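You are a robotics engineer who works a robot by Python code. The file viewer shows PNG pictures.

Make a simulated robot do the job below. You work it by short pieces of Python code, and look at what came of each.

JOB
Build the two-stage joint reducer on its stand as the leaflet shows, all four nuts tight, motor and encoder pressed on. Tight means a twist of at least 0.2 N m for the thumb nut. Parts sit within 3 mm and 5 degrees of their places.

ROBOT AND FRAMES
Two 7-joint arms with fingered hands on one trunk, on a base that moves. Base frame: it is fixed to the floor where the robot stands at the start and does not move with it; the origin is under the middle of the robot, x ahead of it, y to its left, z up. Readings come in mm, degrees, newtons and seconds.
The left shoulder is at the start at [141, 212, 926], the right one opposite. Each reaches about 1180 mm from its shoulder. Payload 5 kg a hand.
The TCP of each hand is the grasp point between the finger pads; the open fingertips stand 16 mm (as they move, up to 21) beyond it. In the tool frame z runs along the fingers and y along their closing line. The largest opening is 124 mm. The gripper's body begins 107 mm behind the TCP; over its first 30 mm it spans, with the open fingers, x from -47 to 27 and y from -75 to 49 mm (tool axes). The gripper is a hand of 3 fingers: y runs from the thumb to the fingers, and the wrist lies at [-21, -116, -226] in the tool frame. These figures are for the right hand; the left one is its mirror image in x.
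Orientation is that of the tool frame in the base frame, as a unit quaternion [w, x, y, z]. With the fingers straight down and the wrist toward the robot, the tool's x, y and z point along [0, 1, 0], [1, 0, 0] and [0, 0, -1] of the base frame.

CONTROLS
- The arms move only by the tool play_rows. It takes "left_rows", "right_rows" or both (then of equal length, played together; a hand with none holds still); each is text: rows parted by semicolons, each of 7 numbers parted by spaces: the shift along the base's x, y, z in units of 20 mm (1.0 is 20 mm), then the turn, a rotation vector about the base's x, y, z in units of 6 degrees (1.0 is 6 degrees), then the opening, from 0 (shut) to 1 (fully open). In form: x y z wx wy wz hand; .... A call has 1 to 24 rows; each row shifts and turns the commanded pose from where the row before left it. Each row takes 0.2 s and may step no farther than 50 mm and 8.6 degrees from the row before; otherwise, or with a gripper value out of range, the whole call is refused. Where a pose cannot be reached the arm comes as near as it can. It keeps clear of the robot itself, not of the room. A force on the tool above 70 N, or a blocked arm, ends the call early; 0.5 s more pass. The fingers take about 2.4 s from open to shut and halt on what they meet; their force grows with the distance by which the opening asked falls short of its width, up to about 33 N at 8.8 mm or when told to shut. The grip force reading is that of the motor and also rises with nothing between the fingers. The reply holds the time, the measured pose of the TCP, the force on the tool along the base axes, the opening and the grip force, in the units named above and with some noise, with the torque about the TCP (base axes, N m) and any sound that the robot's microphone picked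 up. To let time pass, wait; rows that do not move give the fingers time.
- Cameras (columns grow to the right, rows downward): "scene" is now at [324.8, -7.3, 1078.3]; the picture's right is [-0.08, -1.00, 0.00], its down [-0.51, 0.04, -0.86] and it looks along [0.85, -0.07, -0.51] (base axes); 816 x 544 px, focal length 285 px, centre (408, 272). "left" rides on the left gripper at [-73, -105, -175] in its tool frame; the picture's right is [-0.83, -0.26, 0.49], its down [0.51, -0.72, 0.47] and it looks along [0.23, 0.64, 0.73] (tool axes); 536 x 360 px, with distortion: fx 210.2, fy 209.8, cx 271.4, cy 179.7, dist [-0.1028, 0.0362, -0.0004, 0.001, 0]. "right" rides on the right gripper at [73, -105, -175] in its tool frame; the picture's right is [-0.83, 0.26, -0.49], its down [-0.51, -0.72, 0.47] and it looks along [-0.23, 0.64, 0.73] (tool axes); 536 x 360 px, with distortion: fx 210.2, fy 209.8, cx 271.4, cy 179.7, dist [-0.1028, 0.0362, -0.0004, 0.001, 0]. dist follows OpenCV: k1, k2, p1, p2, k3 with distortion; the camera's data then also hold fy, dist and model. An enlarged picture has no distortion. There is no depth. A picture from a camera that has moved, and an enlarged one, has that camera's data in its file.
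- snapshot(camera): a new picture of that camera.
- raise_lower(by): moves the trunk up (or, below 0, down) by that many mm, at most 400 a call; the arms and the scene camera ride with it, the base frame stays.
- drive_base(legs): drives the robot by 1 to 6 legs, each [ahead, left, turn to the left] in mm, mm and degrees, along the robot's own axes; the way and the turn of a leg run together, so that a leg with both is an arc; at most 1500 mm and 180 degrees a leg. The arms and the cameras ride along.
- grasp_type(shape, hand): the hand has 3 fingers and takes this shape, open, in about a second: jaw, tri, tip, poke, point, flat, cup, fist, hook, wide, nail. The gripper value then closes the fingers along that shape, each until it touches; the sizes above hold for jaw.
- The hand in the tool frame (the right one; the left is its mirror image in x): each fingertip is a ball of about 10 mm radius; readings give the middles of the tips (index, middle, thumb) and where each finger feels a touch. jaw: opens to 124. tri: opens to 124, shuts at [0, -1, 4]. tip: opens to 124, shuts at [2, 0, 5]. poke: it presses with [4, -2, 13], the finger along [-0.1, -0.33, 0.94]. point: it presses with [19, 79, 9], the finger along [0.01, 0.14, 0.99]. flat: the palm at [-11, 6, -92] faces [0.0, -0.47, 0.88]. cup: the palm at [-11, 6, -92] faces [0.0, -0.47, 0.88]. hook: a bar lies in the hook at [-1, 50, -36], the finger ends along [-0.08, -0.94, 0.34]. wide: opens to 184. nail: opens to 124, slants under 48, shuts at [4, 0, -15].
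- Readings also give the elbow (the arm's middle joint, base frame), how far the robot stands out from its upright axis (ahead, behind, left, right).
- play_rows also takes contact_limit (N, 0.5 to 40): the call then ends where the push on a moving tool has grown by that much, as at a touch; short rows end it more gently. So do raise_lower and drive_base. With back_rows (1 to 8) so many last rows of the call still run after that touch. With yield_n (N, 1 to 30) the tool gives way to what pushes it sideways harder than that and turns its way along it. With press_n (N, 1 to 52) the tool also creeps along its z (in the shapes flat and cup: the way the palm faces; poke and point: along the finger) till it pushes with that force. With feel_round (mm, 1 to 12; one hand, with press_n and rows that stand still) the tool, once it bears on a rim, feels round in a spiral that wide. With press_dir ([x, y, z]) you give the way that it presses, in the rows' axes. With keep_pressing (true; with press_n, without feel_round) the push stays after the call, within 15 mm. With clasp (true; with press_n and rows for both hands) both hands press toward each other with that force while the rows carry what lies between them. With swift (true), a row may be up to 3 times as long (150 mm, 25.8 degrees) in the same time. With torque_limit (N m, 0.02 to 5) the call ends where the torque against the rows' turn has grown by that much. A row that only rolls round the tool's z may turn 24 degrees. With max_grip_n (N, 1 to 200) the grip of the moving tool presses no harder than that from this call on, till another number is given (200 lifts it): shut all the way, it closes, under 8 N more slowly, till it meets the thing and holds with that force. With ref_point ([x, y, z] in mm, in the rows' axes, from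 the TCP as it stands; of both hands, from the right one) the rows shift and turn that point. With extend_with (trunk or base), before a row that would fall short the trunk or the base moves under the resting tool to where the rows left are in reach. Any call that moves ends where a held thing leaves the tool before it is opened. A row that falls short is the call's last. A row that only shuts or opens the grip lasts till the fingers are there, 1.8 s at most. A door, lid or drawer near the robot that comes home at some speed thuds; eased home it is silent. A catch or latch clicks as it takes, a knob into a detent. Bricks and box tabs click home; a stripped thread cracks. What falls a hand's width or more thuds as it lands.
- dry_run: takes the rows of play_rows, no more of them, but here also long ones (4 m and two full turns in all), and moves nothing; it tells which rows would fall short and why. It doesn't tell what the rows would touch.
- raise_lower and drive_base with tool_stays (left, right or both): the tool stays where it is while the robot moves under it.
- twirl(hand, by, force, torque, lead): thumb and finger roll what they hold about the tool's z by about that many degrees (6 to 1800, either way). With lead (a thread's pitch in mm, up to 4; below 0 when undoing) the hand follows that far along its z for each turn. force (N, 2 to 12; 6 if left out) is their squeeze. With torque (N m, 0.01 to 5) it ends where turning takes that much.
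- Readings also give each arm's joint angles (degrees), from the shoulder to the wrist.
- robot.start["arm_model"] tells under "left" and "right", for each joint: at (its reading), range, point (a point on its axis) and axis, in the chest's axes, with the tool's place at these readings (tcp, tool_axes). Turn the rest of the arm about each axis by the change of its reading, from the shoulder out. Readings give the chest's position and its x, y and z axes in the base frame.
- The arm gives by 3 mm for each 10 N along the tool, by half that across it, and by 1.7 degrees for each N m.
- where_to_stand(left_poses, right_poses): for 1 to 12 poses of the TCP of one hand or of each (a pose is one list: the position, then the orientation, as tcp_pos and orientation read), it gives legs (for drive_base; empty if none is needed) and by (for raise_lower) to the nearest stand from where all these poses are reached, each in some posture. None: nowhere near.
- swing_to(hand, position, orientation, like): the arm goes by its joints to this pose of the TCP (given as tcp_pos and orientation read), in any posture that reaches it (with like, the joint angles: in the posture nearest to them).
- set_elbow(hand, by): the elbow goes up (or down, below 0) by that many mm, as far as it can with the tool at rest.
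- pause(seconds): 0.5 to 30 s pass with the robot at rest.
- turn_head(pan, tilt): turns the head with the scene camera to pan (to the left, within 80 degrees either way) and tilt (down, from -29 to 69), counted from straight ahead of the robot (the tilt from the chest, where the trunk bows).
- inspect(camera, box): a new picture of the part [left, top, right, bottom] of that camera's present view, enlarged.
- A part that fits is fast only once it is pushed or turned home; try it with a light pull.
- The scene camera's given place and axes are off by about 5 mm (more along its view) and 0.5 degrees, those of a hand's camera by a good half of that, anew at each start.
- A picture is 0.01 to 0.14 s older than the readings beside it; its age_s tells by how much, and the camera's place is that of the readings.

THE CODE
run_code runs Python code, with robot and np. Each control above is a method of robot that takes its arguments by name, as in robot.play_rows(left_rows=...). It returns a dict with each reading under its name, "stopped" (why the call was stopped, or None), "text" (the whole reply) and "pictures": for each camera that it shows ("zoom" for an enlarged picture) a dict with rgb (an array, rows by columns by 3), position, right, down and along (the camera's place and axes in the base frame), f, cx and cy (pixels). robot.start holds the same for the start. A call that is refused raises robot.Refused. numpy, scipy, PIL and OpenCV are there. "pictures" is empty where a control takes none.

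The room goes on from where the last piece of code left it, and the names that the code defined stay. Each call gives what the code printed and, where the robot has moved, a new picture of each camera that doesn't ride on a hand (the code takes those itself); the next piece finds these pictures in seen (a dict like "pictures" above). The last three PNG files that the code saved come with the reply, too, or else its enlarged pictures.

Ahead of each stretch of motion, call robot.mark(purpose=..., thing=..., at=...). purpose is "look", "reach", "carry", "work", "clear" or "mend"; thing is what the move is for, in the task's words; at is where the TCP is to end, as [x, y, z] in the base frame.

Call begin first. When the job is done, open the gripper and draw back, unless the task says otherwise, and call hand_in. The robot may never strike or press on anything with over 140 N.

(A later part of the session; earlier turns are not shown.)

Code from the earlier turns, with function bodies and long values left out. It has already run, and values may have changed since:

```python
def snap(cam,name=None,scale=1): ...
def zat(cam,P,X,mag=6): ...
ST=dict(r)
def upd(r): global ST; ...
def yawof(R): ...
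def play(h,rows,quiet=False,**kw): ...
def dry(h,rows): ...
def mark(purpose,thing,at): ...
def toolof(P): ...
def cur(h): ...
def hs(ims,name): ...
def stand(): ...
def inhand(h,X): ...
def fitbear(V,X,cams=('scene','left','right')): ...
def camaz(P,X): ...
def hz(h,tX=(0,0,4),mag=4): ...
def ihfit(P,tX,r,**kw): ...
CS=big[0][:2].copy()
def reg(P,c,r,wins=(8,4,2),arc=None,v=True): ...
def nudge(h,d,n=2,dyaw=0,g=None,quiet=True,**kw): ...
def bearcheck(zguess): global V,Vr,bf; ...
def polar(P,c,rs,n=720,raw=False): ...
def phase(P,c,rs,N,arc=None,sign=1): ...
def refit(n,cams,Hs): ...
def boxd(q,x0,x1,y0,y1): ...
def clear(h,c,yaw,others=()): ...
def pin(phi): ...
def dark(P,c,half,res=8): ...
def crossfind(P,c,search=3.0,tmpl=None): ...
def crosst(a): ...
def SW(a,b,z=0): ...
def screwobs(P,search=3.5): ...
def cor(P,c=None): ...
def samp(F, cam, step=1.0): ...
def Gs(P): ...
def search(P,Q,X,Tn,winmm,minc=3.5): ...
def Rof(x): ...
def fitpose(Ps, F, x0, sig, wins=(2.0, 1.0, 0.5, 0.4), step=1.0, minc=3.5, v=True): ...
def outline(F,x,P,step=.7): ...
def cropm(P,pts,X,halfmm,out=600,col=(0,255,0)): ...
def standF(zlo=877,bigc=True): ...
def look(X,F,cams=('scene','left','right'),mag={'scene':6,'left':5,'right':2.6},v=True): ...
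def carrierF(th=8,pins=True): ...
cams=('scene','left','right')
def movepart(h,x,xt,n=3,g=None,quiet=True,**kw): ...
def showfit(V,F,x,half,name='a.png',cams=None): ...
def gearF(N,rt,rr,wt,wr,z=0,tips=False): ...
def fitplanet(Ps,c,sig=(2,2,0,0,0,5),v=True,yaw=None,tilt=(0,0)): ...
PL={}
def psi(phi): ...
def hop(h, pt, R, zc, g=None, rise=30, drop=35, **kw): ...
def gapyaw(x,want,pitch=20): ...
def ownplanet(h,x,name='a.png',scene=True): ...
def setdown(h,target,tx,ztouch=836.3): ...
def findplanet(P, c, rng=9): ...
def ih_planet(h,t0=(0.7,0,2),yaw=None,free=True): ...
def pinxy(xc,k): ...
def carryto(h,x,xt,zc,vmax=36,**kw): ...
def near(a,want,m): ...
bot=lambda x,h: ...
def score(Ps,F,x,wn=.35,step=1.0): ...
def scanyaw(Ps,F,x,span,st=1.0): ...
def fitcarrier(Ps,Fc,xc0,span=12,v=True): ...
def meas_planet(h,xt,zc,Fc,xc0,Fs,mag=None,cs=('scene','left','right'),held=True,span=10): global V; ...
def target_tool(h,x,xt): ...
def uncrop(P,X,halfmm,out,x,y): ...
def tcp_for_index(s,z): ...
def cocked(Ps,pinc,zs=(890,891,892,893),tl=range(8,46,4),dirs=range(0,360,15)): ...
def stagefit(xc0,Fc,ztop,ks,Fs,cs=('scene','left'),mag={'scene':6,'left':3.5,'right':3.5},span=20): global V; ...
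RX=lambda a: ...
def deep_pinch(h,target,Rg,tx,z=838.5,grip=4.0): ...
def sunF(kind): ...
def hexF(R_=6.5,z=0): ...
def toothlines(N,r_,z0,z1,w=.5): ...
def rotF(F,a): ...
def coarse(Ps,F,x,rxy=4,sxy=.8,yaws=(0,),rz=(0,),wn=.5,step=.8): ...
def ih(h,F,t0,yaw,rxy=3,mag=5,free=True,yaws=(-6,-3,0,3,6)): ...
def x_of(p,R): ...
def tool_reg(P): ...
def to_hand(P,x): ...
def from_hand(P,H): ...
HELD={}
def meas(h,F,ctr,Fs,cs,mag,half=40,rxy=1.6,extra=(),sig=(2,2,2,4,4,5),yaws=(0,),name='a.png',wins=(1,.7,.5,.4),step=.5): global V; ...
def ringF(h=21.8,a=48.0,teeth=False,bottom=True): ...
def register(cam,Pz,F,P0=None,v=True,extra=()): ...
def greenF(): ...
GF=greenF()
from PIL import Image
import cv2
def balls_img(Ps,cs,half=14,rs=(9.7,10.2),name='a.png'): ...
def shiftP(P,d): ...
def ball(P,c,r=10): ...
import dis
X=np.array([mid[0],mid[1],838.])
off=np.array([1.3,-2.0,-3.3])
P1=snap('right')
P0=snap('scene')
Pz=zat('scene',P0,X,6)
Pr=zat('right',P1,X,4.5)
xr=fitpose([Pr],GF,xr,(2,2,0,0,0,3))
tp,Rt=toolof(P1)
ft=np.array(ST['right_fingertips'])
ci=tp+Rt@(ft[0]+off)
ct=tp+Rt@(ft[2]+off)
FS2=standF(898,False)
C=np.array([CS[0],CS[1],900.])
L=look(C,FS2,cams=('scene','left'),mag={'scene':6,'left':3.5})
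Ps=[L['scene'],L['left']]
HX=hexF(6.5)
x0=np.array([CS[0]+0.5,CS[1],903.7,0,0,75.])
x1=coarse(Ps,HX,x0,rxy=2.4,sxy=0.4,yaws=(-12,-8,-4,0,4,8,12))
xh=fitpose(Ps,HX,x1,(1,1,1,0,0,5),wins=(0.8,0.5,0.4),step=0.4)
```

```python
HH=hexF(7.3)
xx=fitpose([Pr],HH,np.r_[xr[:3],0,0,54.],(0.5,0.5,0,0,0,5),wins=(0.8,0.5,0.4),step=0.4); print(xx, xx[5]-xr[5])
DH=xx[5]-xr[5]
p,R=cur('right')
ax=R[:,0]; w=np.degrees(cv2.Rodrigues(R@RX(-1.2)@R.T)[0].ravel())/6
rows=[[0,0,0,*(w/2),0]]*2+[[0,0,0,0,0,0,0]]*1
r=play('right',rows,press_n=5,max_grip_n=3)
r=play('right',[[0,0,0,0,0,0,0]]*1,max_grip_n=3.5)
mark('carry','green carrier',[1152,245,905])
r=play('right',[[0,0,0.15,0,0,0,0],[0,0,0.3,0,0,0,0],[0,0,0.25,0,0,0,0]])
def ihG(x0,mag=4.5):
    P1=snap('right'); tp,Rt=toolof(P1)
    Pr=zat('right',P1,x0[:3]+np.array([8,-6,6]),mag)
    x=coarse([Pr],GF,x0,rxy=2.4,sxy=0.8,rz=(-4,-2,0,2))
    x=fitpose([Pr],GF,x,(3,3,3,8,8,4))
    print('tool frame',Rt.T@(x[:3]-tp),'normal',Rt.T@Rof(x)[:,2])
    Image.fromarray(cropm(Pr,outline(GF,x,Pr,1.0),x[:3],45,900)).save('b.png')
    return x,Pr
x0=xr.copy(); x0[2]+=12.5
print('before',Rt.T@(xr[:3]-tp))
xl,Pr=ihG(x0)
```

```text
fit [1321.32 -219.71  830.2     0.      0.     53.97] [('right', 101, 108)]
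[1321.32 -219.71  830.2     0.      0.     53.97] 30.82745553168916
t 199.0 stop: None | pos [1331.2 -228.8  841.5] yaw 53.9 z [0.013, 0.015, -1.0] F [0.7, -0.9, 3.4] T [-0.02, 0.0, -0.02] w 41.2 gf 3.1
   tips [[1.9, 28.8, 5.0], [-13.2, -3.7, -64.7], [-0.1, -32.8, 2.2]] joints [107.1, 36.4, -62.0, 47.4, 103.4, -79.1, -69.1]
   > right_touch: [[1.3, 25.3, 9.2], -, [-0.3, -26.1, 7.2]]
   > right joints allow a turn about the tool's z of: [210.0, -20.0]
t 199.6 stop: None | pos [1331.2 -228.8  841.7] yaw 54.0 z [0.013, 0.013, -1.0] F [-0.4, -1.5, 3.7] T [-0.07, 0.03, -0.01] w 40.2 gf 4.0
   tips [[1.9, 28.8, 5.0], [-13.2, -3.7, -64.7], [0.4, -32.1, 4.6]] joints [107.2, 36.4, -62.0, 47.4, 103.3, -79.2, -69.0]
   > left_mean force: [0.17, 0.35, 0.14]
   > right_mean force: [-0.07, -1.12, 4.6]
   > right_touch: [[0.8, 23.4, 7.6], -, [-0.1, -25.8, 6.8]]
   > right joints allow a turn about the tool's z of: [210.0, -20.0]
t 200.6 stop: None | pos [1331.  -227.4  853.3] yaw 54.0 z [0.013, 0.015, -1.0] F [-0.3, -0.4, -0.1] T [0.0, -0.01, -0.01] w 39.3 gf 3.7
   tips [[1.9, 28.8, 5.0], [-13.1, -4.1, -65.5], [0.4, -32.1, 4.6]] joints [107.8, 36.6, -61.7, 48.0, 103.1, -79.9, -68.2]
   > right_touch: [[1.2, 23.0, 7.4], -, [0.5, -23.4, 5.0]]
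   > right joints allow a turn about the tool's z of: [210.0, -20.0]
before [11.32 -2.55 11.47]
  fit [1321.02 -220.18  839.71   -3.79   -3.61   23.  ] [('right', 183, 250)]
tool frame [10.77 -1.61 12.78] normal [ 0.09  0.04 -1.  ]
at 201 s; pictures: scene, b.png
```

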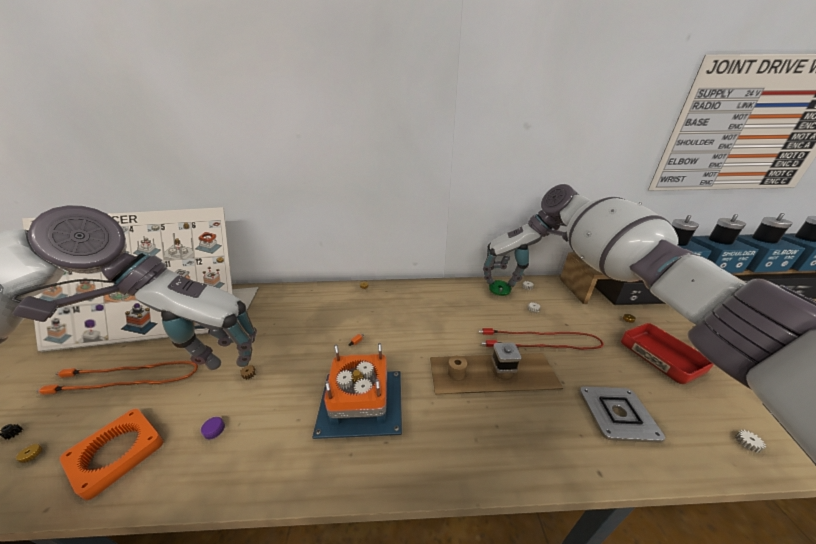

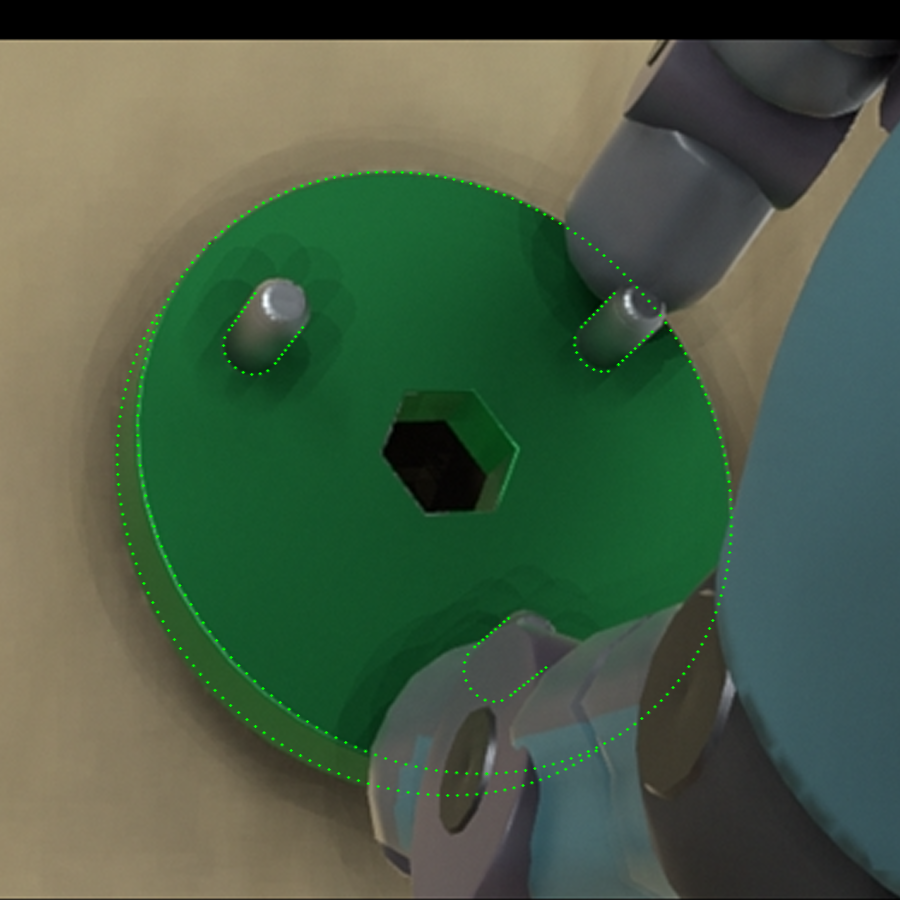

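```python
xl,Pr=ihG(xl)
r=robot.pause(seconds=1.0); upd(r); print(ST['time_s'],ST['right_touch'],ST['right_mean force'])
xl,Pr=ihG(xl)
```

```text
fit [1321.62 -219.94  838.75   -3.24   -3.96   23.07] [('right', 190, 227)]
tool frame [10.42 -1.07 13.74] normal [ 0.09  0.02 -1.  ]
201.6 [[1.3, 22.9, 7.3], None, [1.2, -24.6, 5.2]] [0.17, 0.05, -0.65]
  fit [1320.87 -220.45  839.08   -3.03   -4.27   22.82] [('right', 233, 259)]
tool frame [10.74 -1.77 13.07] normal [ 0.09  0.02 -1.  ]
at 202 s; pictures: scene, b.png
```

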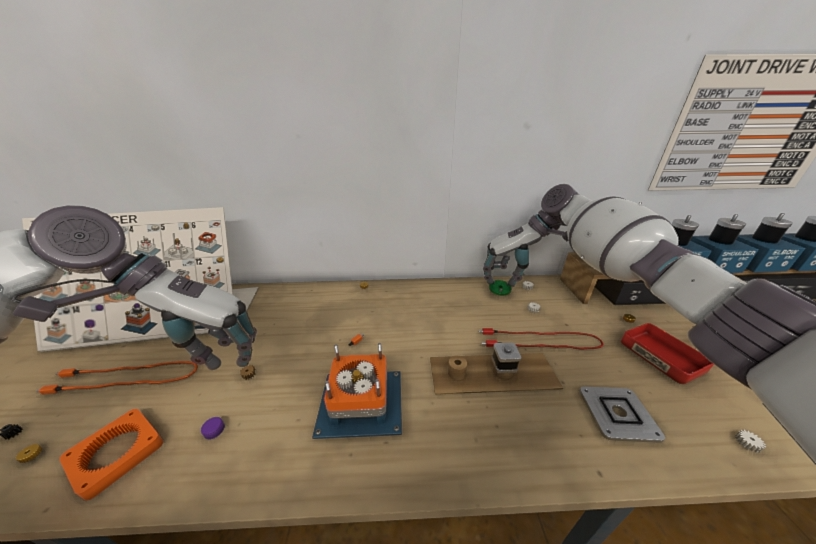

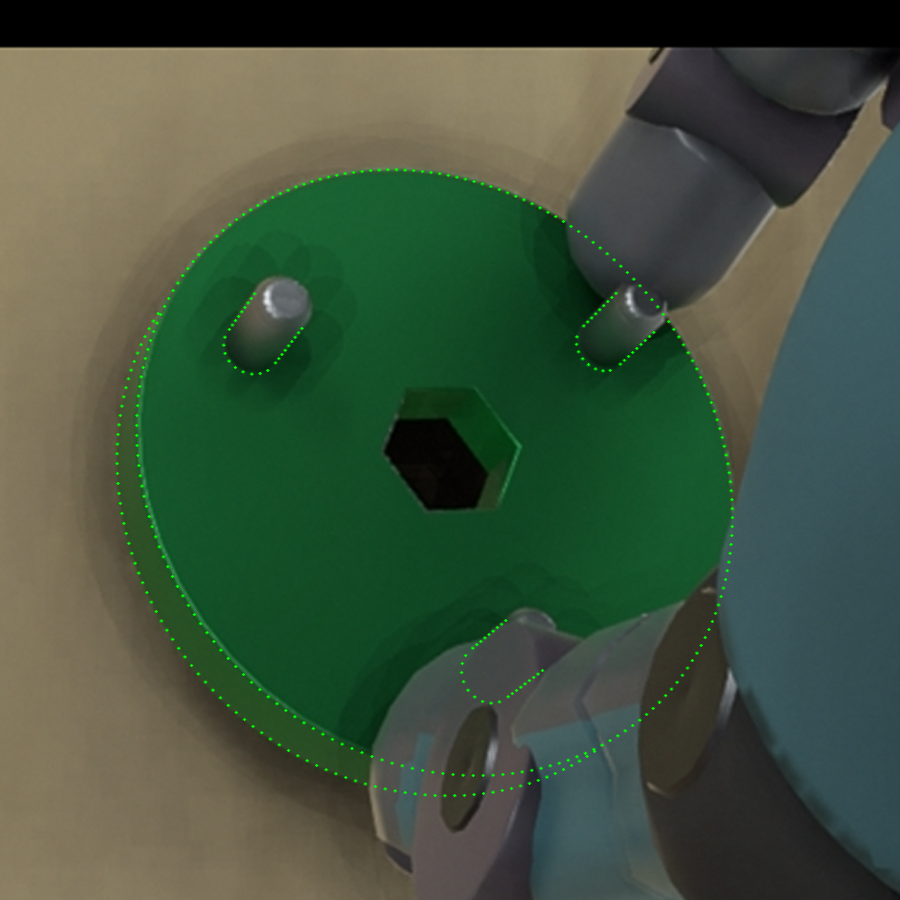

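```python
print([ (i.argval) for i in dis.get_instructions(carryto) if i.opname.startswith('LOAD')])
print([ (i.argval) for i in dis.get_instructions(target_tool) if i.opname.startswith('LOAD')])
print([ (i.argval) for i in dis.get_instructions(hop) if i.opname.startswith('LOAD')])
print([ (i.argval) for i in dis.get_instructions(to_hand) if i.opname.startswith('LOAD')])
xt=np.array([xh[0],xh[1],916.,0,0,xh[5]-DH])
tt=target_tool('right',xl,xt); print(tt, yawof(tt[1]))
rows=hop('right',tt[0],tt[1],968,vmax=32,rspan=(0.1,0.85))
print(len(rows)); print(np.round(np.cumsum(np.array(rows)[:,:3]*20,0)+cur('right')[0]))
print(dry('right',rows))
```

```text
['cur', 'h', 'Rof', 'xt', 'Rof', 'x', 'T', 'np', 'array', 'xt', None, 3, ('D', 'p'), 'x', None, 3, 'hop', ('h', 'pn'), ('D', 'R'), 'zc', 'vmax', 'vmax', 'kw', 'print', 'rows', 'len', 'rows', 'to', 'pn', 'yaw %.1f', 'yawof', ('D', 'R'), 'dry', ('h', 'rows'), None, 'play', ('h', 'rows'), True, ('quiet',)]
['cur', 'h', 'Rof', 'xt', 'Rof', 'x', 'T', 'np', 'array', 'xt', None, 3, ('D', 'p'), 'x', None, 3, ('D', 'R')]
['cur', 'h', 'np', 'array', 'pt', 'float', 'p', 0, 'd', 2, 'np', 'linalg', 'norm', 'd', 'max', 'L', 1e-06, 'min', 0.25, 'L', 45, ('zc', 'p'), 2, 20, ('w', 'p'), 0, 'p', 1, 'p', 2, 'max', 0.6, ('zc', 'p'), 2, 'min', ('rise', 'zc'), 'p', 2, 8, None, ('p', 'e'), 'a', None, 2, 'zc', None, ('zc', 'pt'), 2, 20, 'w', ('pt', 'e'), 'a', None, 2, 'zc', None, 'pt', 0, 'pt', 1, 'pt', 2, 'max', 0.6, ('zc', 'pt'), 2, 'min', ('drop', 'zc'), 'pt', 2, 8, None, 'plan', ('h', 'w'), ('pt', 'R'), 'g', 'g', 'kw']
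['tool_reg', 'P', 'R', 'T', 'x', None, 3, 'p', 'R', 'T', 'Rof', 'x']
(array([1157.23,  251.94,  928.07]), array([[-0.97,  0.21, -0.08],
       [ 0.21,  0.98,  0.04],
       [ 0.09,  0.02, -1.  ]])) 77.79211043858881
31
[[1330. -226.  854.]
 [1330. -226.  860.]
 [1330. -226.  870.]
 [1330. -226.  883.]
 [1330. -226.  898.]
 [1330. -226.  916.]
 [1329. -221.  936.]
 [1322. -202.  959.]
 [1314. -180.  968.]
 [1306. -159.  968.]
 [1298. -137.  968.]
 [1290. -113.  968.]
 [1281.  -89.  968.]
 [1272.  -64.  968.]
 [1262.  -38.  968.]
 [1253.  -11.  968.]
 [1243.   16.  968.]
 [1233.   43.  968.]
 [1223.   70.  968.]
 [1213.   97.  968.]
 [1204.  124.  968.]
 [1194.  151.  968.]
 [1184.  177.  968.]
 [1175.  202.  968.]
 [1167.  226.  967.]
 [1159.  247.  963.]
 [1157.  252.  958.]
 [1157.  252.  948.]
 [1157.  252.  937.]
 [1157.  252.  930.]
 [1157.  252.  928.]]
True
at 202 s; pictures: scene
```

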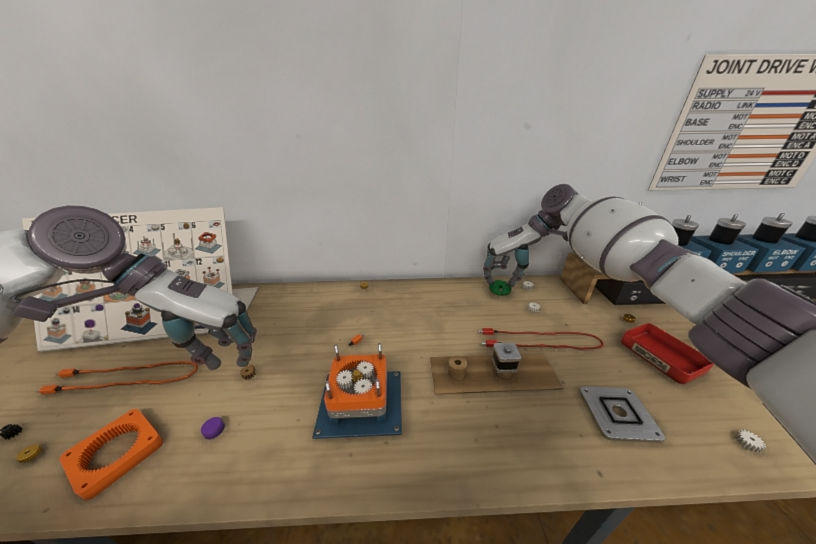

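```python
rows=hop('right',tt[0],tt[1],966,vmax=44,rspan=(0.1,0.85)); print(len(rows))
r=play('right',rows)
print(ST['right_touch'] if 'right_touch' in ST else None)
Pz_=snap('right')
HELD['right']=to_hand(Pr,xl) if False else HELD.get('right')
L=look(np.array([CS[0],CS[1],912.]),FS2,cams=('scene','left','right'),mag={'scene':6,'left':3.5,'right':2.6})
Ps=[L[c] for c in cams]
x=coarse(Ps,GF,xt,rxy=3.2,sxy=0.8,rz=(-4,-2,0,2,4))
x=fitpose(Ps,GF,x,(3,3,3,8,8,4)); print(x)
hs([cropm(P,outline(GF,x,P,1.0),x[:3],50,600) for P in Ps],'a.png')
```

```text
21
t 206.1 stop: None | pos [1155.7  247.9  927.5] yaw 77.6 z [-0.086, 0.039, -0.995] F [-0.2, 1.1, -0.5] T [0.01, 0.0, 0.01] w 39.2 gf 3.6
   tips [[1.9, 28.8, 5.0], [-13.1, -4.1, -65.5], [0.4, -32.1, 4.6]] joints [106.0, 32.7, -67.5, 107.8, 100.6, -74.0, -25.0]
   > right_touch: [[-0.4, 22.3, 4.7], -, [-0.2, -22.8, 4.6]]
   > right joints allow a turn about the tool's z of: [220.0, -150.0]
[[-0.4, 22.3, 4.7], None, [-0.2, -22.8, 4.6]]
  reg scene [ 0.88  0.18 -0.81  0.    0.   -0.11] screws [0.12, 0.04, 0.04] edges [(182, 204)]
  reg left [ 0.67 -1.17  2.82  0.    0.03 -0.08] screws [0.06, 0.06, 0.11] edges [(121, 219)]
  reg right [ 0.05  1.73  0.84  0.05  0.11 -0.12] screws [0.05, 0.09] edges [(127, 190)]
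  fit [1147.35  253.07  913.08    0.07   -2.99   46.77] [('scene', 160, 226), ('left', 56, 183), ('right', 79, 227)]
[1147.35  253.07  913.08    0.07   -2.99   46.77]
at 206 s; pictures: scene, a.png
```

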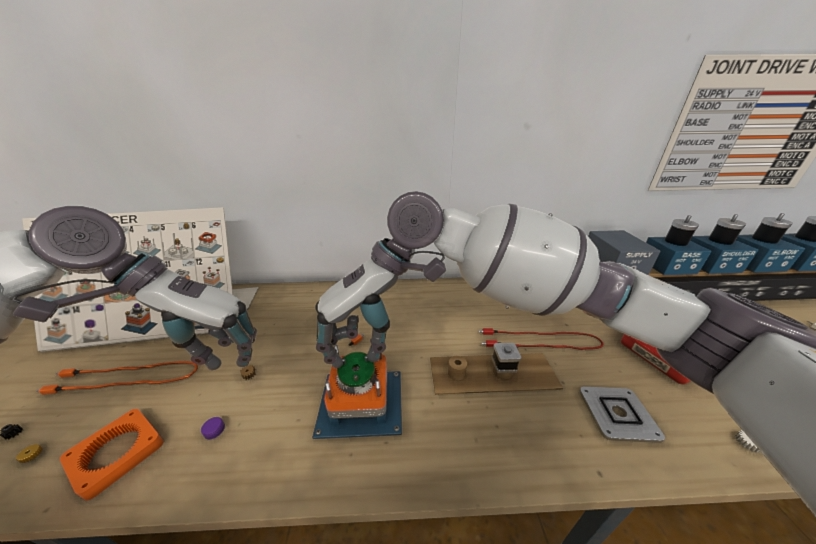

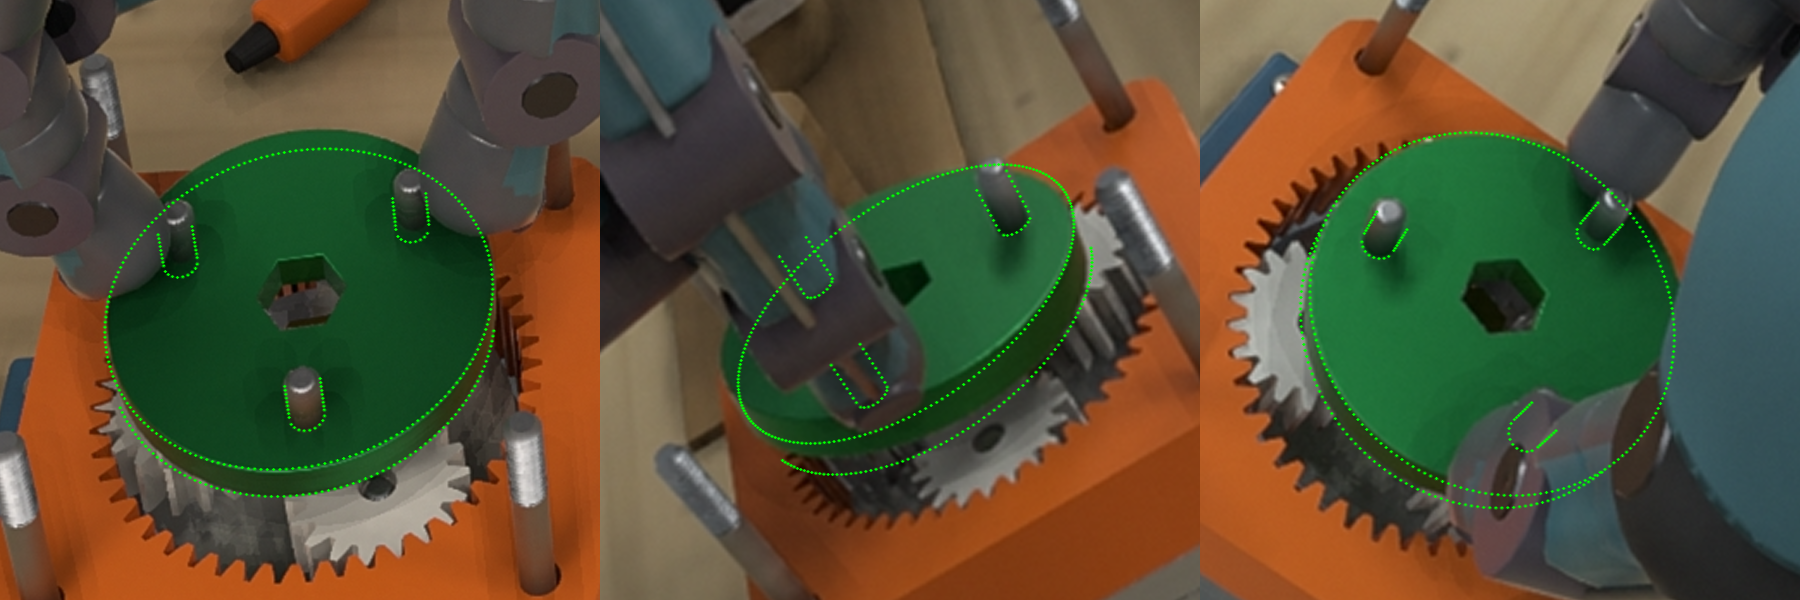

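```python
best=[]
for ty in (-6,-9,-12,-15):
    x0=np.array([1147.5,253,914,-0.2*0+ty*0.2,ty,46.7])
    x1=coarse(Ps,GF,x0,rxy=2.4,sxy=0.8,rz=(-2,-1,0,1,2))
    x1=fitpose(Ps,GF,x1,(3,3,3,8,8,4),v=True)
    best.append((score(Ps,GF,x1),x1))
best.sort(key=lambda a:-a[0]); x=best[0][1]; print(best)
hs([cropm(P,np.vstack([outline(GF,x,P,1.0),outline(HH,np.r_[x[:5],x[5]+DH],P,1.0),outline(HX,xh,P,0.5)]),x[:3],45,600) for P in Ps],'a.png')
print(bot(x,7), xh)
```

```text
fit [1147.14  252.71  915.08   -1.41   -8.65   45.6 ] [('scene', 272, 309), ('left', 146, 289), ('right', 151, 260)]
  fit [1147.14  252.71  915.08   -1.4    -8.66   45.6 ] [('scene', 272, 309), ('left', 145, 289), ('right', 151, 260)]
  fit [1147.14  252.7   915.08   -1.42   -8.66   45.58] [('scene', 270, 309), ('left', 144, 288), ('right', 152, 260)]
  fit [1144.9   253.19  914.81   -3.41  -14.89   48.25] [('scene', 151, 238), ('left', 58, 187), ('right', 74, 178)]
[(np.float64(5763.846693602786), array([1147.14,  252.71,  915.08,   -1.4 ,   -8.66,   45.6 ])), (np.float64(5763.7549807784835), array([1147.14,  252.7 ,  915.08,   -1.42,   -8.66,   45.58])), (np.float64(5763.630372145886), array([1147.14,  252.71,  915.08,   -1.41,   -8.65,   45.6 ])), (np.float64(4391.894741331551), array([1144.9 ,  253.19,  914.81,   -3.41,  -14.89,   48.25]))]
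[1148.2   252.54  908.16] [1145.28  252.93  903.61    0.      0.     77.46]
at 206 s; pictures: a.png
```

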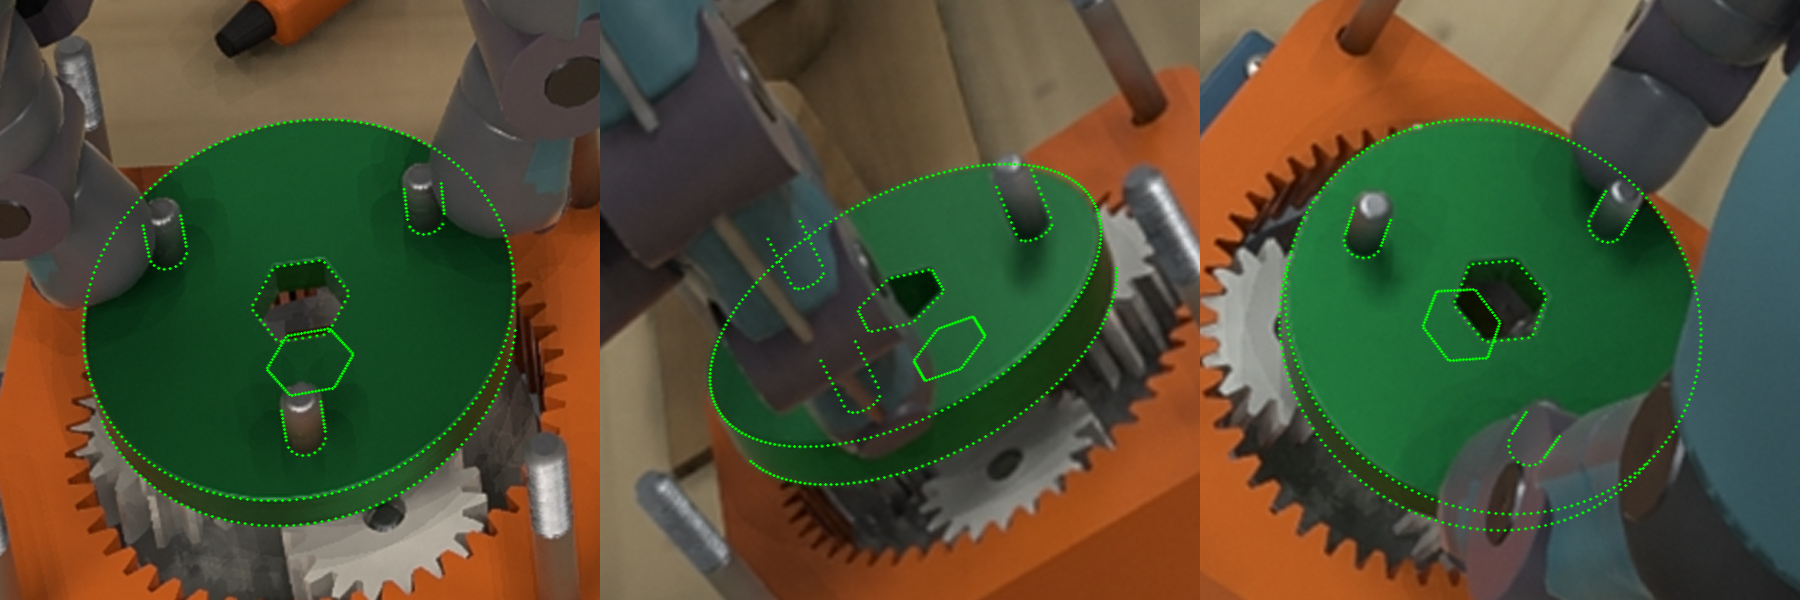

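```python
b=bot(x,7); d=np.r_[xh[:2]-b[:2]+np.array([-0.2,0]),-1.5]; d[:2]*=0.92
r=nudge('right',d,n=2,dyaw=0.8)
def measG(x0,cs=cams):
    L=look(np.array([CS[0],CS[1],908.]),FS2,cams=cs,mag={'scene':6,'left':3.5,'right':2.6},v=False)
    Ps=[L[c] for c in cs]
    best=[]
    for dt in (-3,0,4,8):
        x1=x0.copy(); x1[4]+=dt
        x1=coarse(Ps,GF,x1,rxy=1.6,sxy=0.8,rz=(-2,-1,0,1,2))
        x1=fitpose(Ps,GF,x1,(3,3,3,8,8,4),v=False); best.append((score(Ps,GF,x1),x1))
    best.sort(key=lambda a:-a[0]); x=best[0][1]
    hs([cropm(P,np.vstack([outline(GF,x,P,1.5)]),x[:3],45,600) for P in Ps],'a.png')
    print(x,'bottom',bot(x,7))
    return x,Ps
x0=x.copy(); x0[:3]+=d
x,Ps=measG(x0)
```

```text
[1145.38  252.6   914.45   -1.51   -9.38   46.14] bottom [1146.52  252.42  907.55]
at 207 s; pictures: scene, a.png
```

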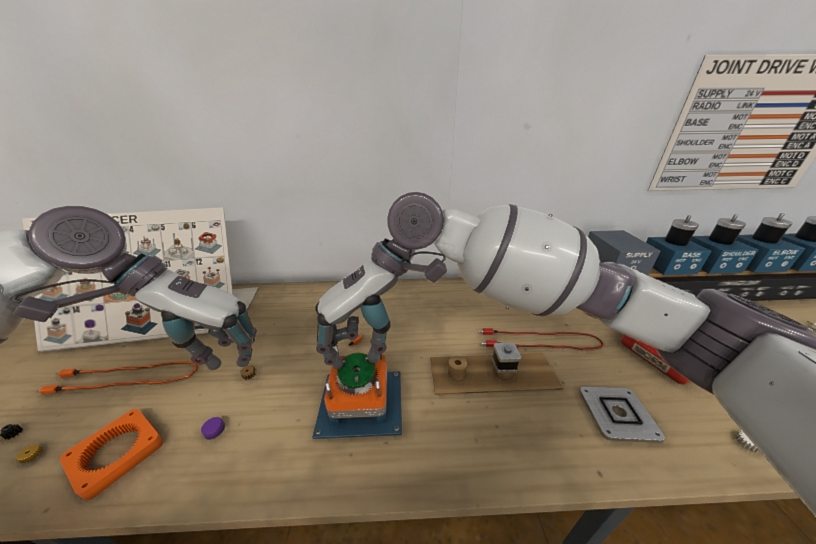

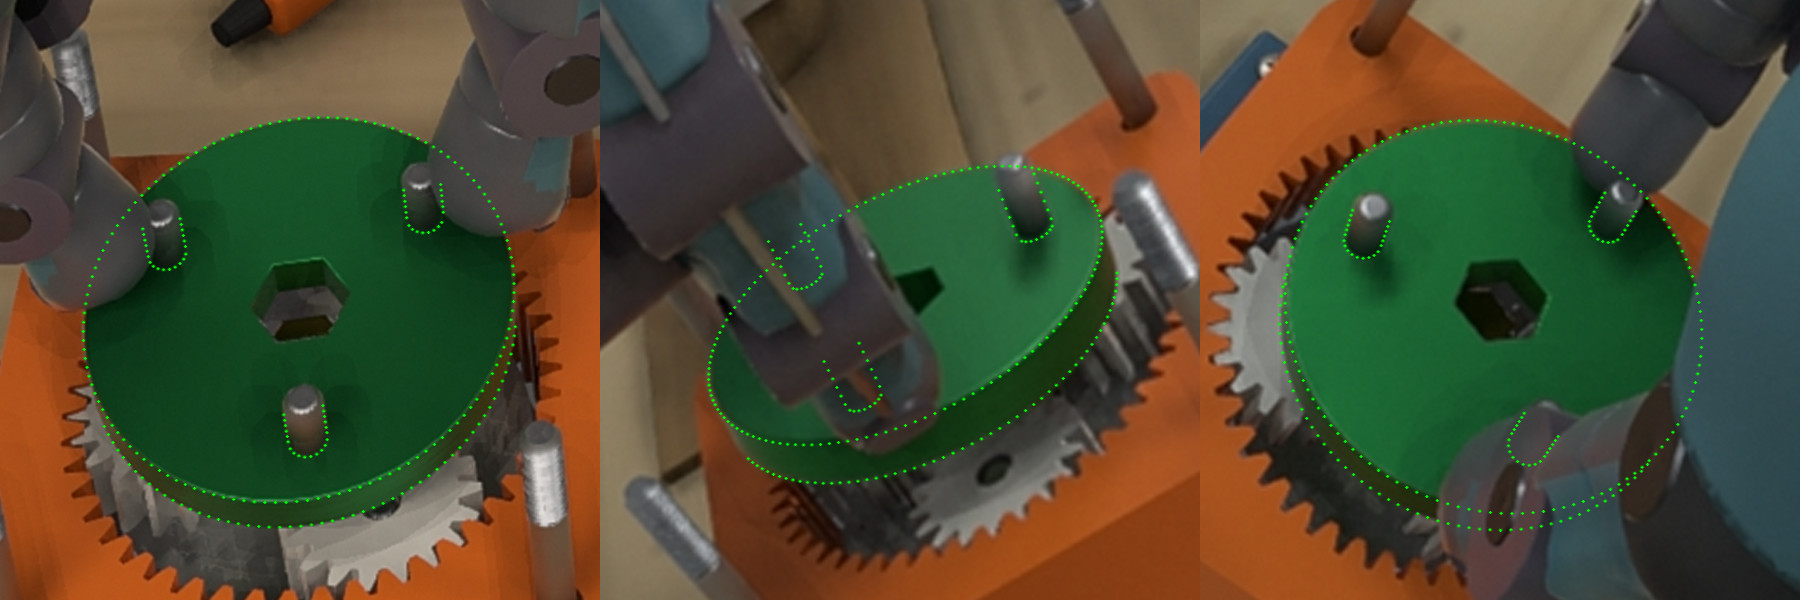

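```python
d=np.array([-1.3,0.5,-2.2])
rows=[[*(d/40),0,0,0,0]]*2+[[0,0,-1.8/20,0,0,0,0]]*5
r=play('right',rows,contact_limit=2.5)
x0=x.copy(); x0[:3]+=[-1.3,0.5,ST['right_tcp_pos'][2]-926.3]
x,Ps=measG(x0)
```

```text
t 208.6 stop: None | pos [1154.1  249.5  915.7] yaw 78.5 z [-0.084, 0.039, -0.996] F [0.0, 0.2, -0.4] T [-0.06, 0.02, 0.0] w 39.2 gf 2.9
   tips [[1.9, 28.8, 5.0], [-13.1, -4.1, -65.5], [0.4, -32.1, 4.6]] joints [105.0, 32.7, -67.8, 108.0, 100.1, -73.8, -26.0]
   > right_touch: [[-0.6, 22.3, 6.0], -, [0.0, -24.7, 5.1]]
   > right joints allow a turn about the tool's z of: [220.0, -150.0]
[1143.84  254.04  904.71   -0.32   -3.19   46.3 ] bottom [1144.23  254.    897.72]
at 209 s; pictures: scene, a.png
```

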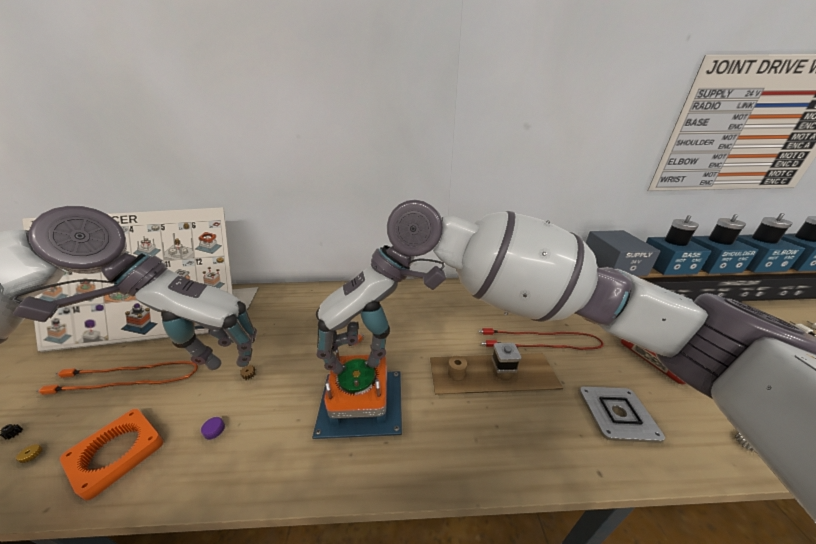

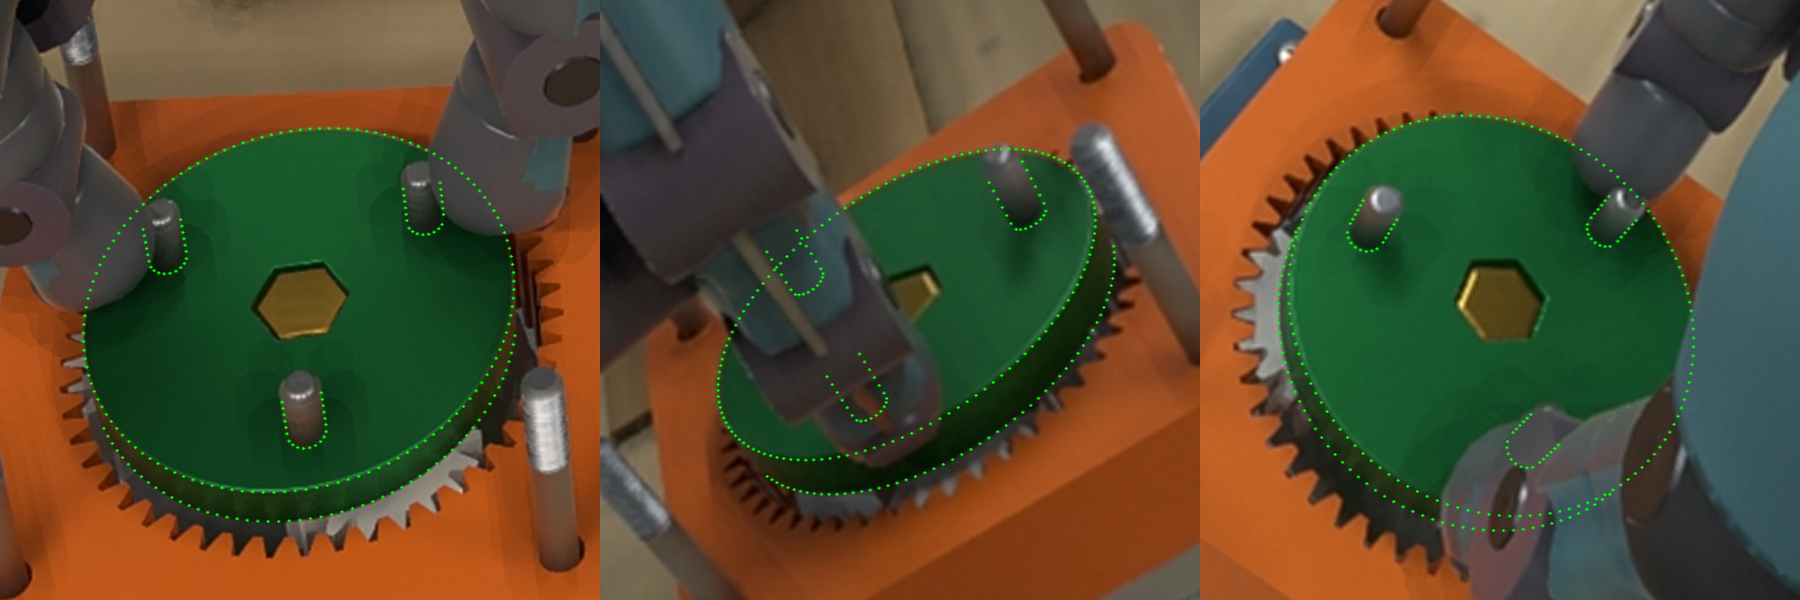

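```python
rows=[[0.0,-0.3/20,-1.0/20,0,0,0,0]]*3
r=play('right',rows,contact_limit=3)
x0=x.copy(); x0[:3]+=[-0.3,-0.8,-1.8]; x0[3:5]=0
x,Ps=measG(x0)
```

```text
t 210.0 stop: stopped in row 3 (right hand): the force on the tool changed by as much as was asked; the commanded pose now lies on the row's line, as far along as the tool got | pos [1155.1  250.7  915.6] yaw 78.5 z [-0.084, 0.039, -0.996] F [1.0, -0.5, 1.0] T [-0.01, -0.01, -0.04] w 39.2 gf 3.5
   tips [[1.9, 28.8, 5.0], [-13.1, -4.1, -65.5], [0.4, -32.1, 4.6]] joints [104.9, 32.7, -67.8, 107.9, 100.0, -73.8, -26.0]
   > right_touch: [[-0.7, 23.6, 5.6], -, [-0.2, -24.2, 5.8]]
   > right joints allow a turn about the tool's z of: [220.0, -150.0]
   > stopped in row 3 (right hand): the force on the tool changed by as much as was asked; the commanded pose now lies on the row's line, as far along as the tool got
[1143.61  254.05  903.83    0.08    0.11   45.76] bottom [1143.6   254.06  896.83]
at 210 s; pictures: scene, a.png
```

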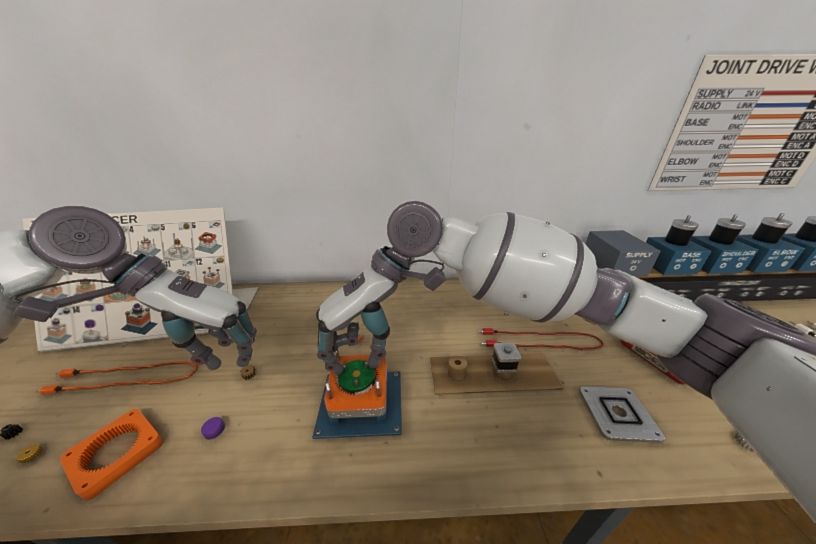

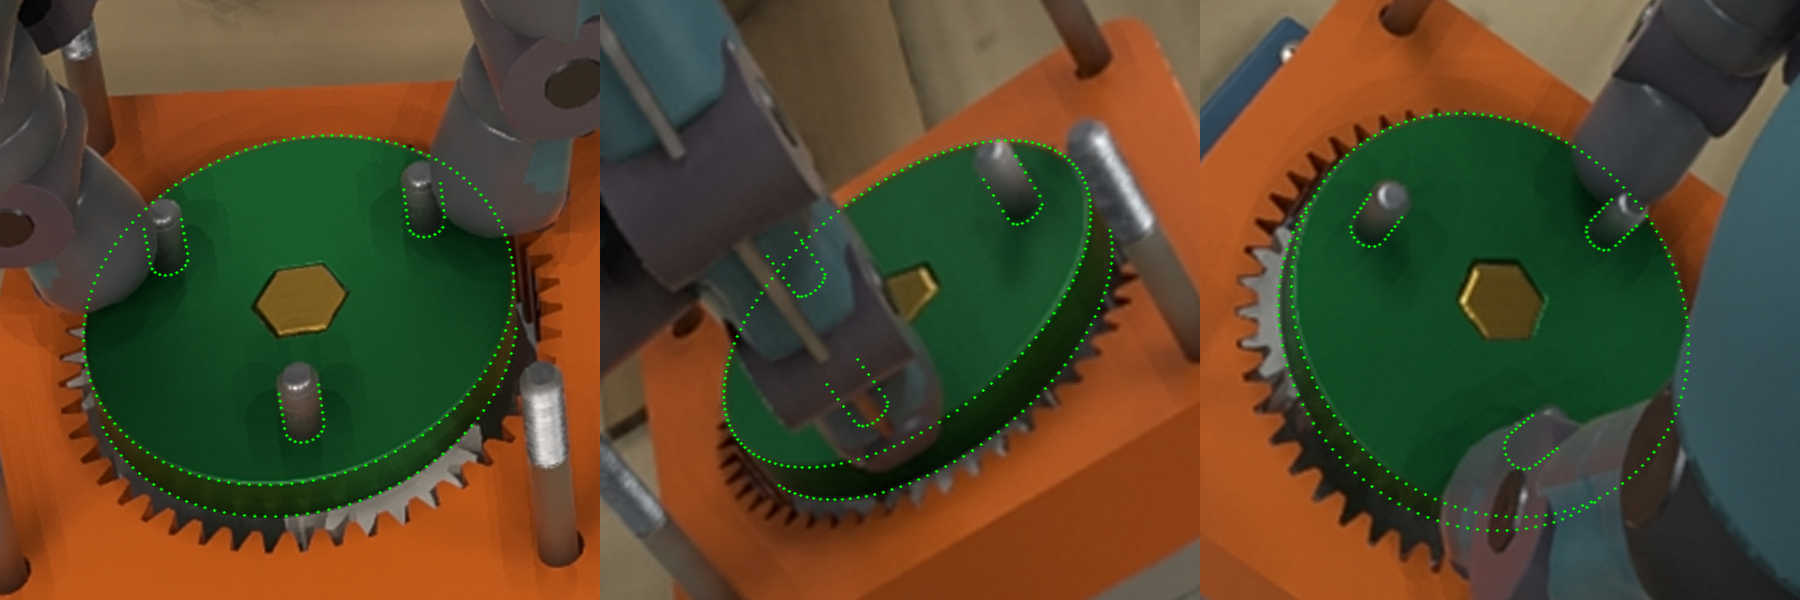

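```python
r=play('right',[[-0.1/20,-0.6/20,0,0,0,0,0]]*2+[[0,0,0,0,0,0,0]],quiet=True)
mark('clear','green carrier',[1152,250,965])
r=play('right',[[0,0,0,0,0,0,51/124]]*2+[[0.02,0,0.3,0,0,0,51/124],[0.04,0,0.8,0,0,0,51/124],[0.04,0,1.0,0,0,0,51/124]])
x,Ps=measG(x,cs=('scene','left'))
XG=x.copy()
print(PL)
print([ (i.argval) for i in dis.get_instructions(psi) if i.opname.startswith('LOAD')])
print([ (i.argval) for i in dis.get_instructions(pin) if i.opname.startswith('LOAD')])
print([ (i.argval) for i in dis.get_instructions(gapyaw) if i.opname.startswith('LOAD')])
print([ (i.argval) for i in dis.get_instructions(clear) if i.opname.startswith('LOAD')])
print([ (i.argval) for i in dis.get_instructions(ownplanet) if i.opname.startswith('LOAD')])
print([ (i.argval) for i in dis.get_instructions(ih_planet) if i.opname.startswith('LOAD')])
print([ (i.argval) for i in dis.get_instructions(meas_planet) if i.opname.startswith('LOAD')])
print([ (i.argval) for i in dis.get_instructions(stagefit) if i.opname.startswith('LOAD')])
print([ (i.argval) for i in dis.get_instructions(findplanet) if i.opname.startswith('LOAD')])
print([ (i.argval) for i in dis.get_instructions(fitplanet) if i.opname.startswith('LOAD')])
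```

```text
t 212.9 stop: None | pos [1156.2  249.3  956.2] yaw 78.5 z [-0.084, 0.039, -0.996] F [-1.5, 0.2, 0.5] T [0.0, -0.02, 0.02] w 49.0 gf 0.0
   tips [[-0.2, 35.2, 4.9], [-12.9, -3.5, -56.5], [0.0, -36.8, 4.4]] joints [107.4, 32.1, -65.7, 107.4, 102.3, -76.3, -24.6]
   > right joints allow a turn about the tool's z of: [220.0, -150.0]
[1143.19  253.54  903.87   -0.05    0.18   45.44] bottom [1143.16  253.53  896.87]
{'p1': array([1042.86,  324.55,  835.52,    0.  ,    0.  ,    7.86]), 'p2': array([1422.22,  109.  ,  835.37,    0.  ,    0.  ,   -3.73]), 'p3': array([1350.11,  -47.33,  835.09,    0.  ,    0.  ,   -0.85]), 'p4': array([1216.64, -246.43,  835.08,    0.  ,    0.  ,    7.5 ]), 'p5': array([1303.71, -310.28,  835.06,    0.  ,    0.  ,    7.82])}
['phi', 2.6666666666666665, 'RHO', 'phi', 3.75, 7.5, 3.75, 20]
['CS', 22.5, 'np', 'array', 'np', 'cos', 'np', 'radians', 'phi', 'np', 'sin', 'np', 'radians', 'phi']
[('want', 'x'), 5, 'pitch', 2, 'want', 'pitch', 2, 'pitch', 'pitch', 2]
['Rdown', 'yaw', None, 2, None, 2, 'right', 1, -1, 'STUD', 'R', 'T', ('s', 'c'), 0, 'm', 'd', 'boxd', 'q', -13, 13.5, -54, 55, 2.7, 'boxd', 'q', -26, 0, -5, 51, 2.7, 99, 'others', 'R', 'T', ('o', 'c'), 'np', 'hypot', 'q', 0, 'abs', 'q', 1, 28, 25, 'min', 'd', 'min', 'e']
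['snap', 'h', 'zat', ('h', 'P0'), 'x', None, 3, 5, 'toolof', 'P0', 'fitplanet', 'z', 'x', None, 3, 'x', 5, ('yaw',), 'print', 'in tool', 'R', 'T', 'xo', None, 3, 'p', 'tool', 'p', 'yaw %.2f', 'yawof', 'R', 'np', 'array', 'ST', 'h', '_fingertips', 't', 'R', 'np', 'array', 't', 'zat', ('h', 'P0'), 'x', None, 3, (0, 0, 10), 3, 'scene', 'Ps', 'append', 'zat', 'scene', 'snap', 'scene', 'x', None, 3, (0, 0, 10), 6, 'hs', 'Ps', 'P', 't', 'cropm', 'P', 'np', 'vstack', 'outline', 'planetF', ('xo', 'P'), 1, 'tw', 0, 2, 't', 'ball', ('P', 't'), 9.2, 'x', None, 3, (0, 0, 10), 50, 'name', 'xo']
['snap', 'h', 'toolof', 'P0', ('p', 'R'), 'np', 'array', 't0', 'float', 'zat', ('h', 'P0'), 'c', 4.5, 'findplanet', ('z', 'c'), 'fitplanet', 'z', 'c', (2, 2, 0, 0, 0, 5), 'yaw', False, ('sig', 'yaw', 'v'), 'free', 'fitpose', 'z', 'planetF', 'x', (2, 2, 1.5, 5, 5, 5), (0.7, 0.5, 0.4), 0.5, ('wins', 'step'), 'print', 'in tool', 'R', 'T', 'x', None, 3, 'p', 'yaw rel %.1f', 'x', 5, 'yawof', 'R', 20, ('x', 'z')]
['mag', 6, 'h', 'right', 5, 3, 'h', 'right', 3, 5, ('scene', 'left', 'right'), 'xt', None, 2, 'CS', 2, 'xt', 2, 12, 'look', ('ctr', 'Fs'), ('cs', 'mag'), False, ('cams', 'mag', 'v'), 'cs', 'c', 'V', 'c', 'fitcarrier', ('Ps', 'Fc'), ('xc0', 'span'), 'findplanet', 'V', 'h', 'xt', None, 3, 5, 'fitpose', 'V', 'h', ('circ', (0, 0, 0), 3.15), 'c', 0, 0, 'xt', 5, (2, 2, 0, 0, 0, 0), (1.5, 0.6), 0.5, False, ('wins', 'step', 'v'), 'scanyaw', 'V', 'h', 'planetF', 'x', 10, 'fitpose', 'Ps', 'planetF', 'x', (2, 2, 2, 3, 3, 5), (1.2, 0.8, 0.5, 0.4), 0.5, ('wins', 'step'), 'hs', 'cs', 'c', 'cropm', 'V', 'c', 'np', 'vstack', 'outline', 'planetF', 'x', 'V', 'c', 'outline', ('Fc', 'xc'), 'V', 'c', 1.5, 'ctr', 45, 'a.png', ('x', 'xc')]
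['look', 'CS', 'ztop', ('Fs', 'cs'), 'mag', False, ('cams', 'mag', 'v'), 'cs', 'c', 'V', 'c', 'xc0', 5, 'np', 'arange', 'span', 'span', 0.1, 0.5, ('circ', (0, 0, 0), 3.15), 'ys', 'y', 'sum', 'Ps', 'hole', 'xc0', 'y', 'ztop', <code object <genexpr> at 0x7f89554005f0, file "code80", line 13>, 'ks', 'np', 'r_', 'xc0', None, 5, 'ys', 'int', 'np', 'argmax', 'sc', 'ks', 'fitpose', 'Ps', 'hole', 'np', 'r_', 'pinxy', ('xc', 'k'), 'ztop', 0, 0, 0, (1, 1, 1, 0, 0, 0), (1.2, 0.6), 0.5, False, ('wins', 'step', 'v'), 'scanyaw', 'Ps', 'planetF', 'x', 10, 'fitpose', 'Ps', 'planetF', 'x', (1, 1, 1, 3, 3, 5), (0.8, 0.5, 0.4), 0.5, ('wins', 'step'), 'append', 'x', 'x', None, 2, 'CS', 'print', '   planet', 'k', 'r %.2f phi %.2f psi %.2f z %.2f', 'np', 'linalg', 'norm', 'd', 'np', 'degrees', 'np', 'arctan2', 'd', 1, 'd', 0, 360, 'x', 5, 20, 'x', 2, 'hs', 'cs', 'c', 'x', 'cropm', 'V', 'c', 'np', 'vstack', 'out', 'x', 'outline', 'planetF', 'x', 'V', 'c', 0.7, 'CS', 'ztop', 48, 700, 'a.png', ('xc', 'out')]
['topview', ('P', 'c'), 15, 'rng', 4, 'astype', 'np', 'float32', 'min', 2, 'int', 120, 1, 'np', 'arange', 'n', 'n', 1, 2, 4, 'np', 'hypot', 'np', 'meshgrid', ('g', 'g'), 'np', 'where', 'rr', 2.8, -1, 'np', 'sum', 'rr', 2.8, 0, 1.0, 'np', 'where', 'rr', 3.6, 'rr', 7.5, 1, 'np', 'sum', 'rr', 3.6, 'rr', 7.5, 0, 1.6, 'np', 'where', 'rr', 7.5, 'rr', 11.5, 0.6, 'np', 'sum', 'rr', 7.5, 'rr', 11.5, 0, 'cv2', 'matchTemplate', ('w', 'k'), 'astype', 'np', 'float32', 'cv2', 'TM_CCORR', 'cv2', 'minMaxLoc', 'm', 'np', 'array', 'c', ('i', 'm'), 'shape', 0, 1, 2, 4, ('j', 'm'), 'shape', 1, 1, 2, 4, 0]
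['fitpose', 'Ps', ('circ', (0, 0, 0), 3.15), 'c', 'tilt', 0, 'sig', 0, 'sig', 1, 'sig', 2, 0, 0, 0, (3, 1.5, 0.6), 0.5, False, ('wins', 'step', 'v'), 'yaw', 'Ps', 'P', 'phase', ('P', 'x'), None, 3, (13.0, 13.5, 14.0), 18, 'sum', <code object <genexpr> at 0x7f895638ae20, file "code57", line 14>, 'zs', 'np', 'degrees', 'np', 'angle', 'z', 18, ('yaw', 'x'), 5, 'fitpose', 'Ps', 'planetF', ('x', 'sig'), (0.7, 0.5, 0.4), 0.5, 'v', ('wins', 'step', 'v')]
at 213 s; pictures: scene, a.png
```

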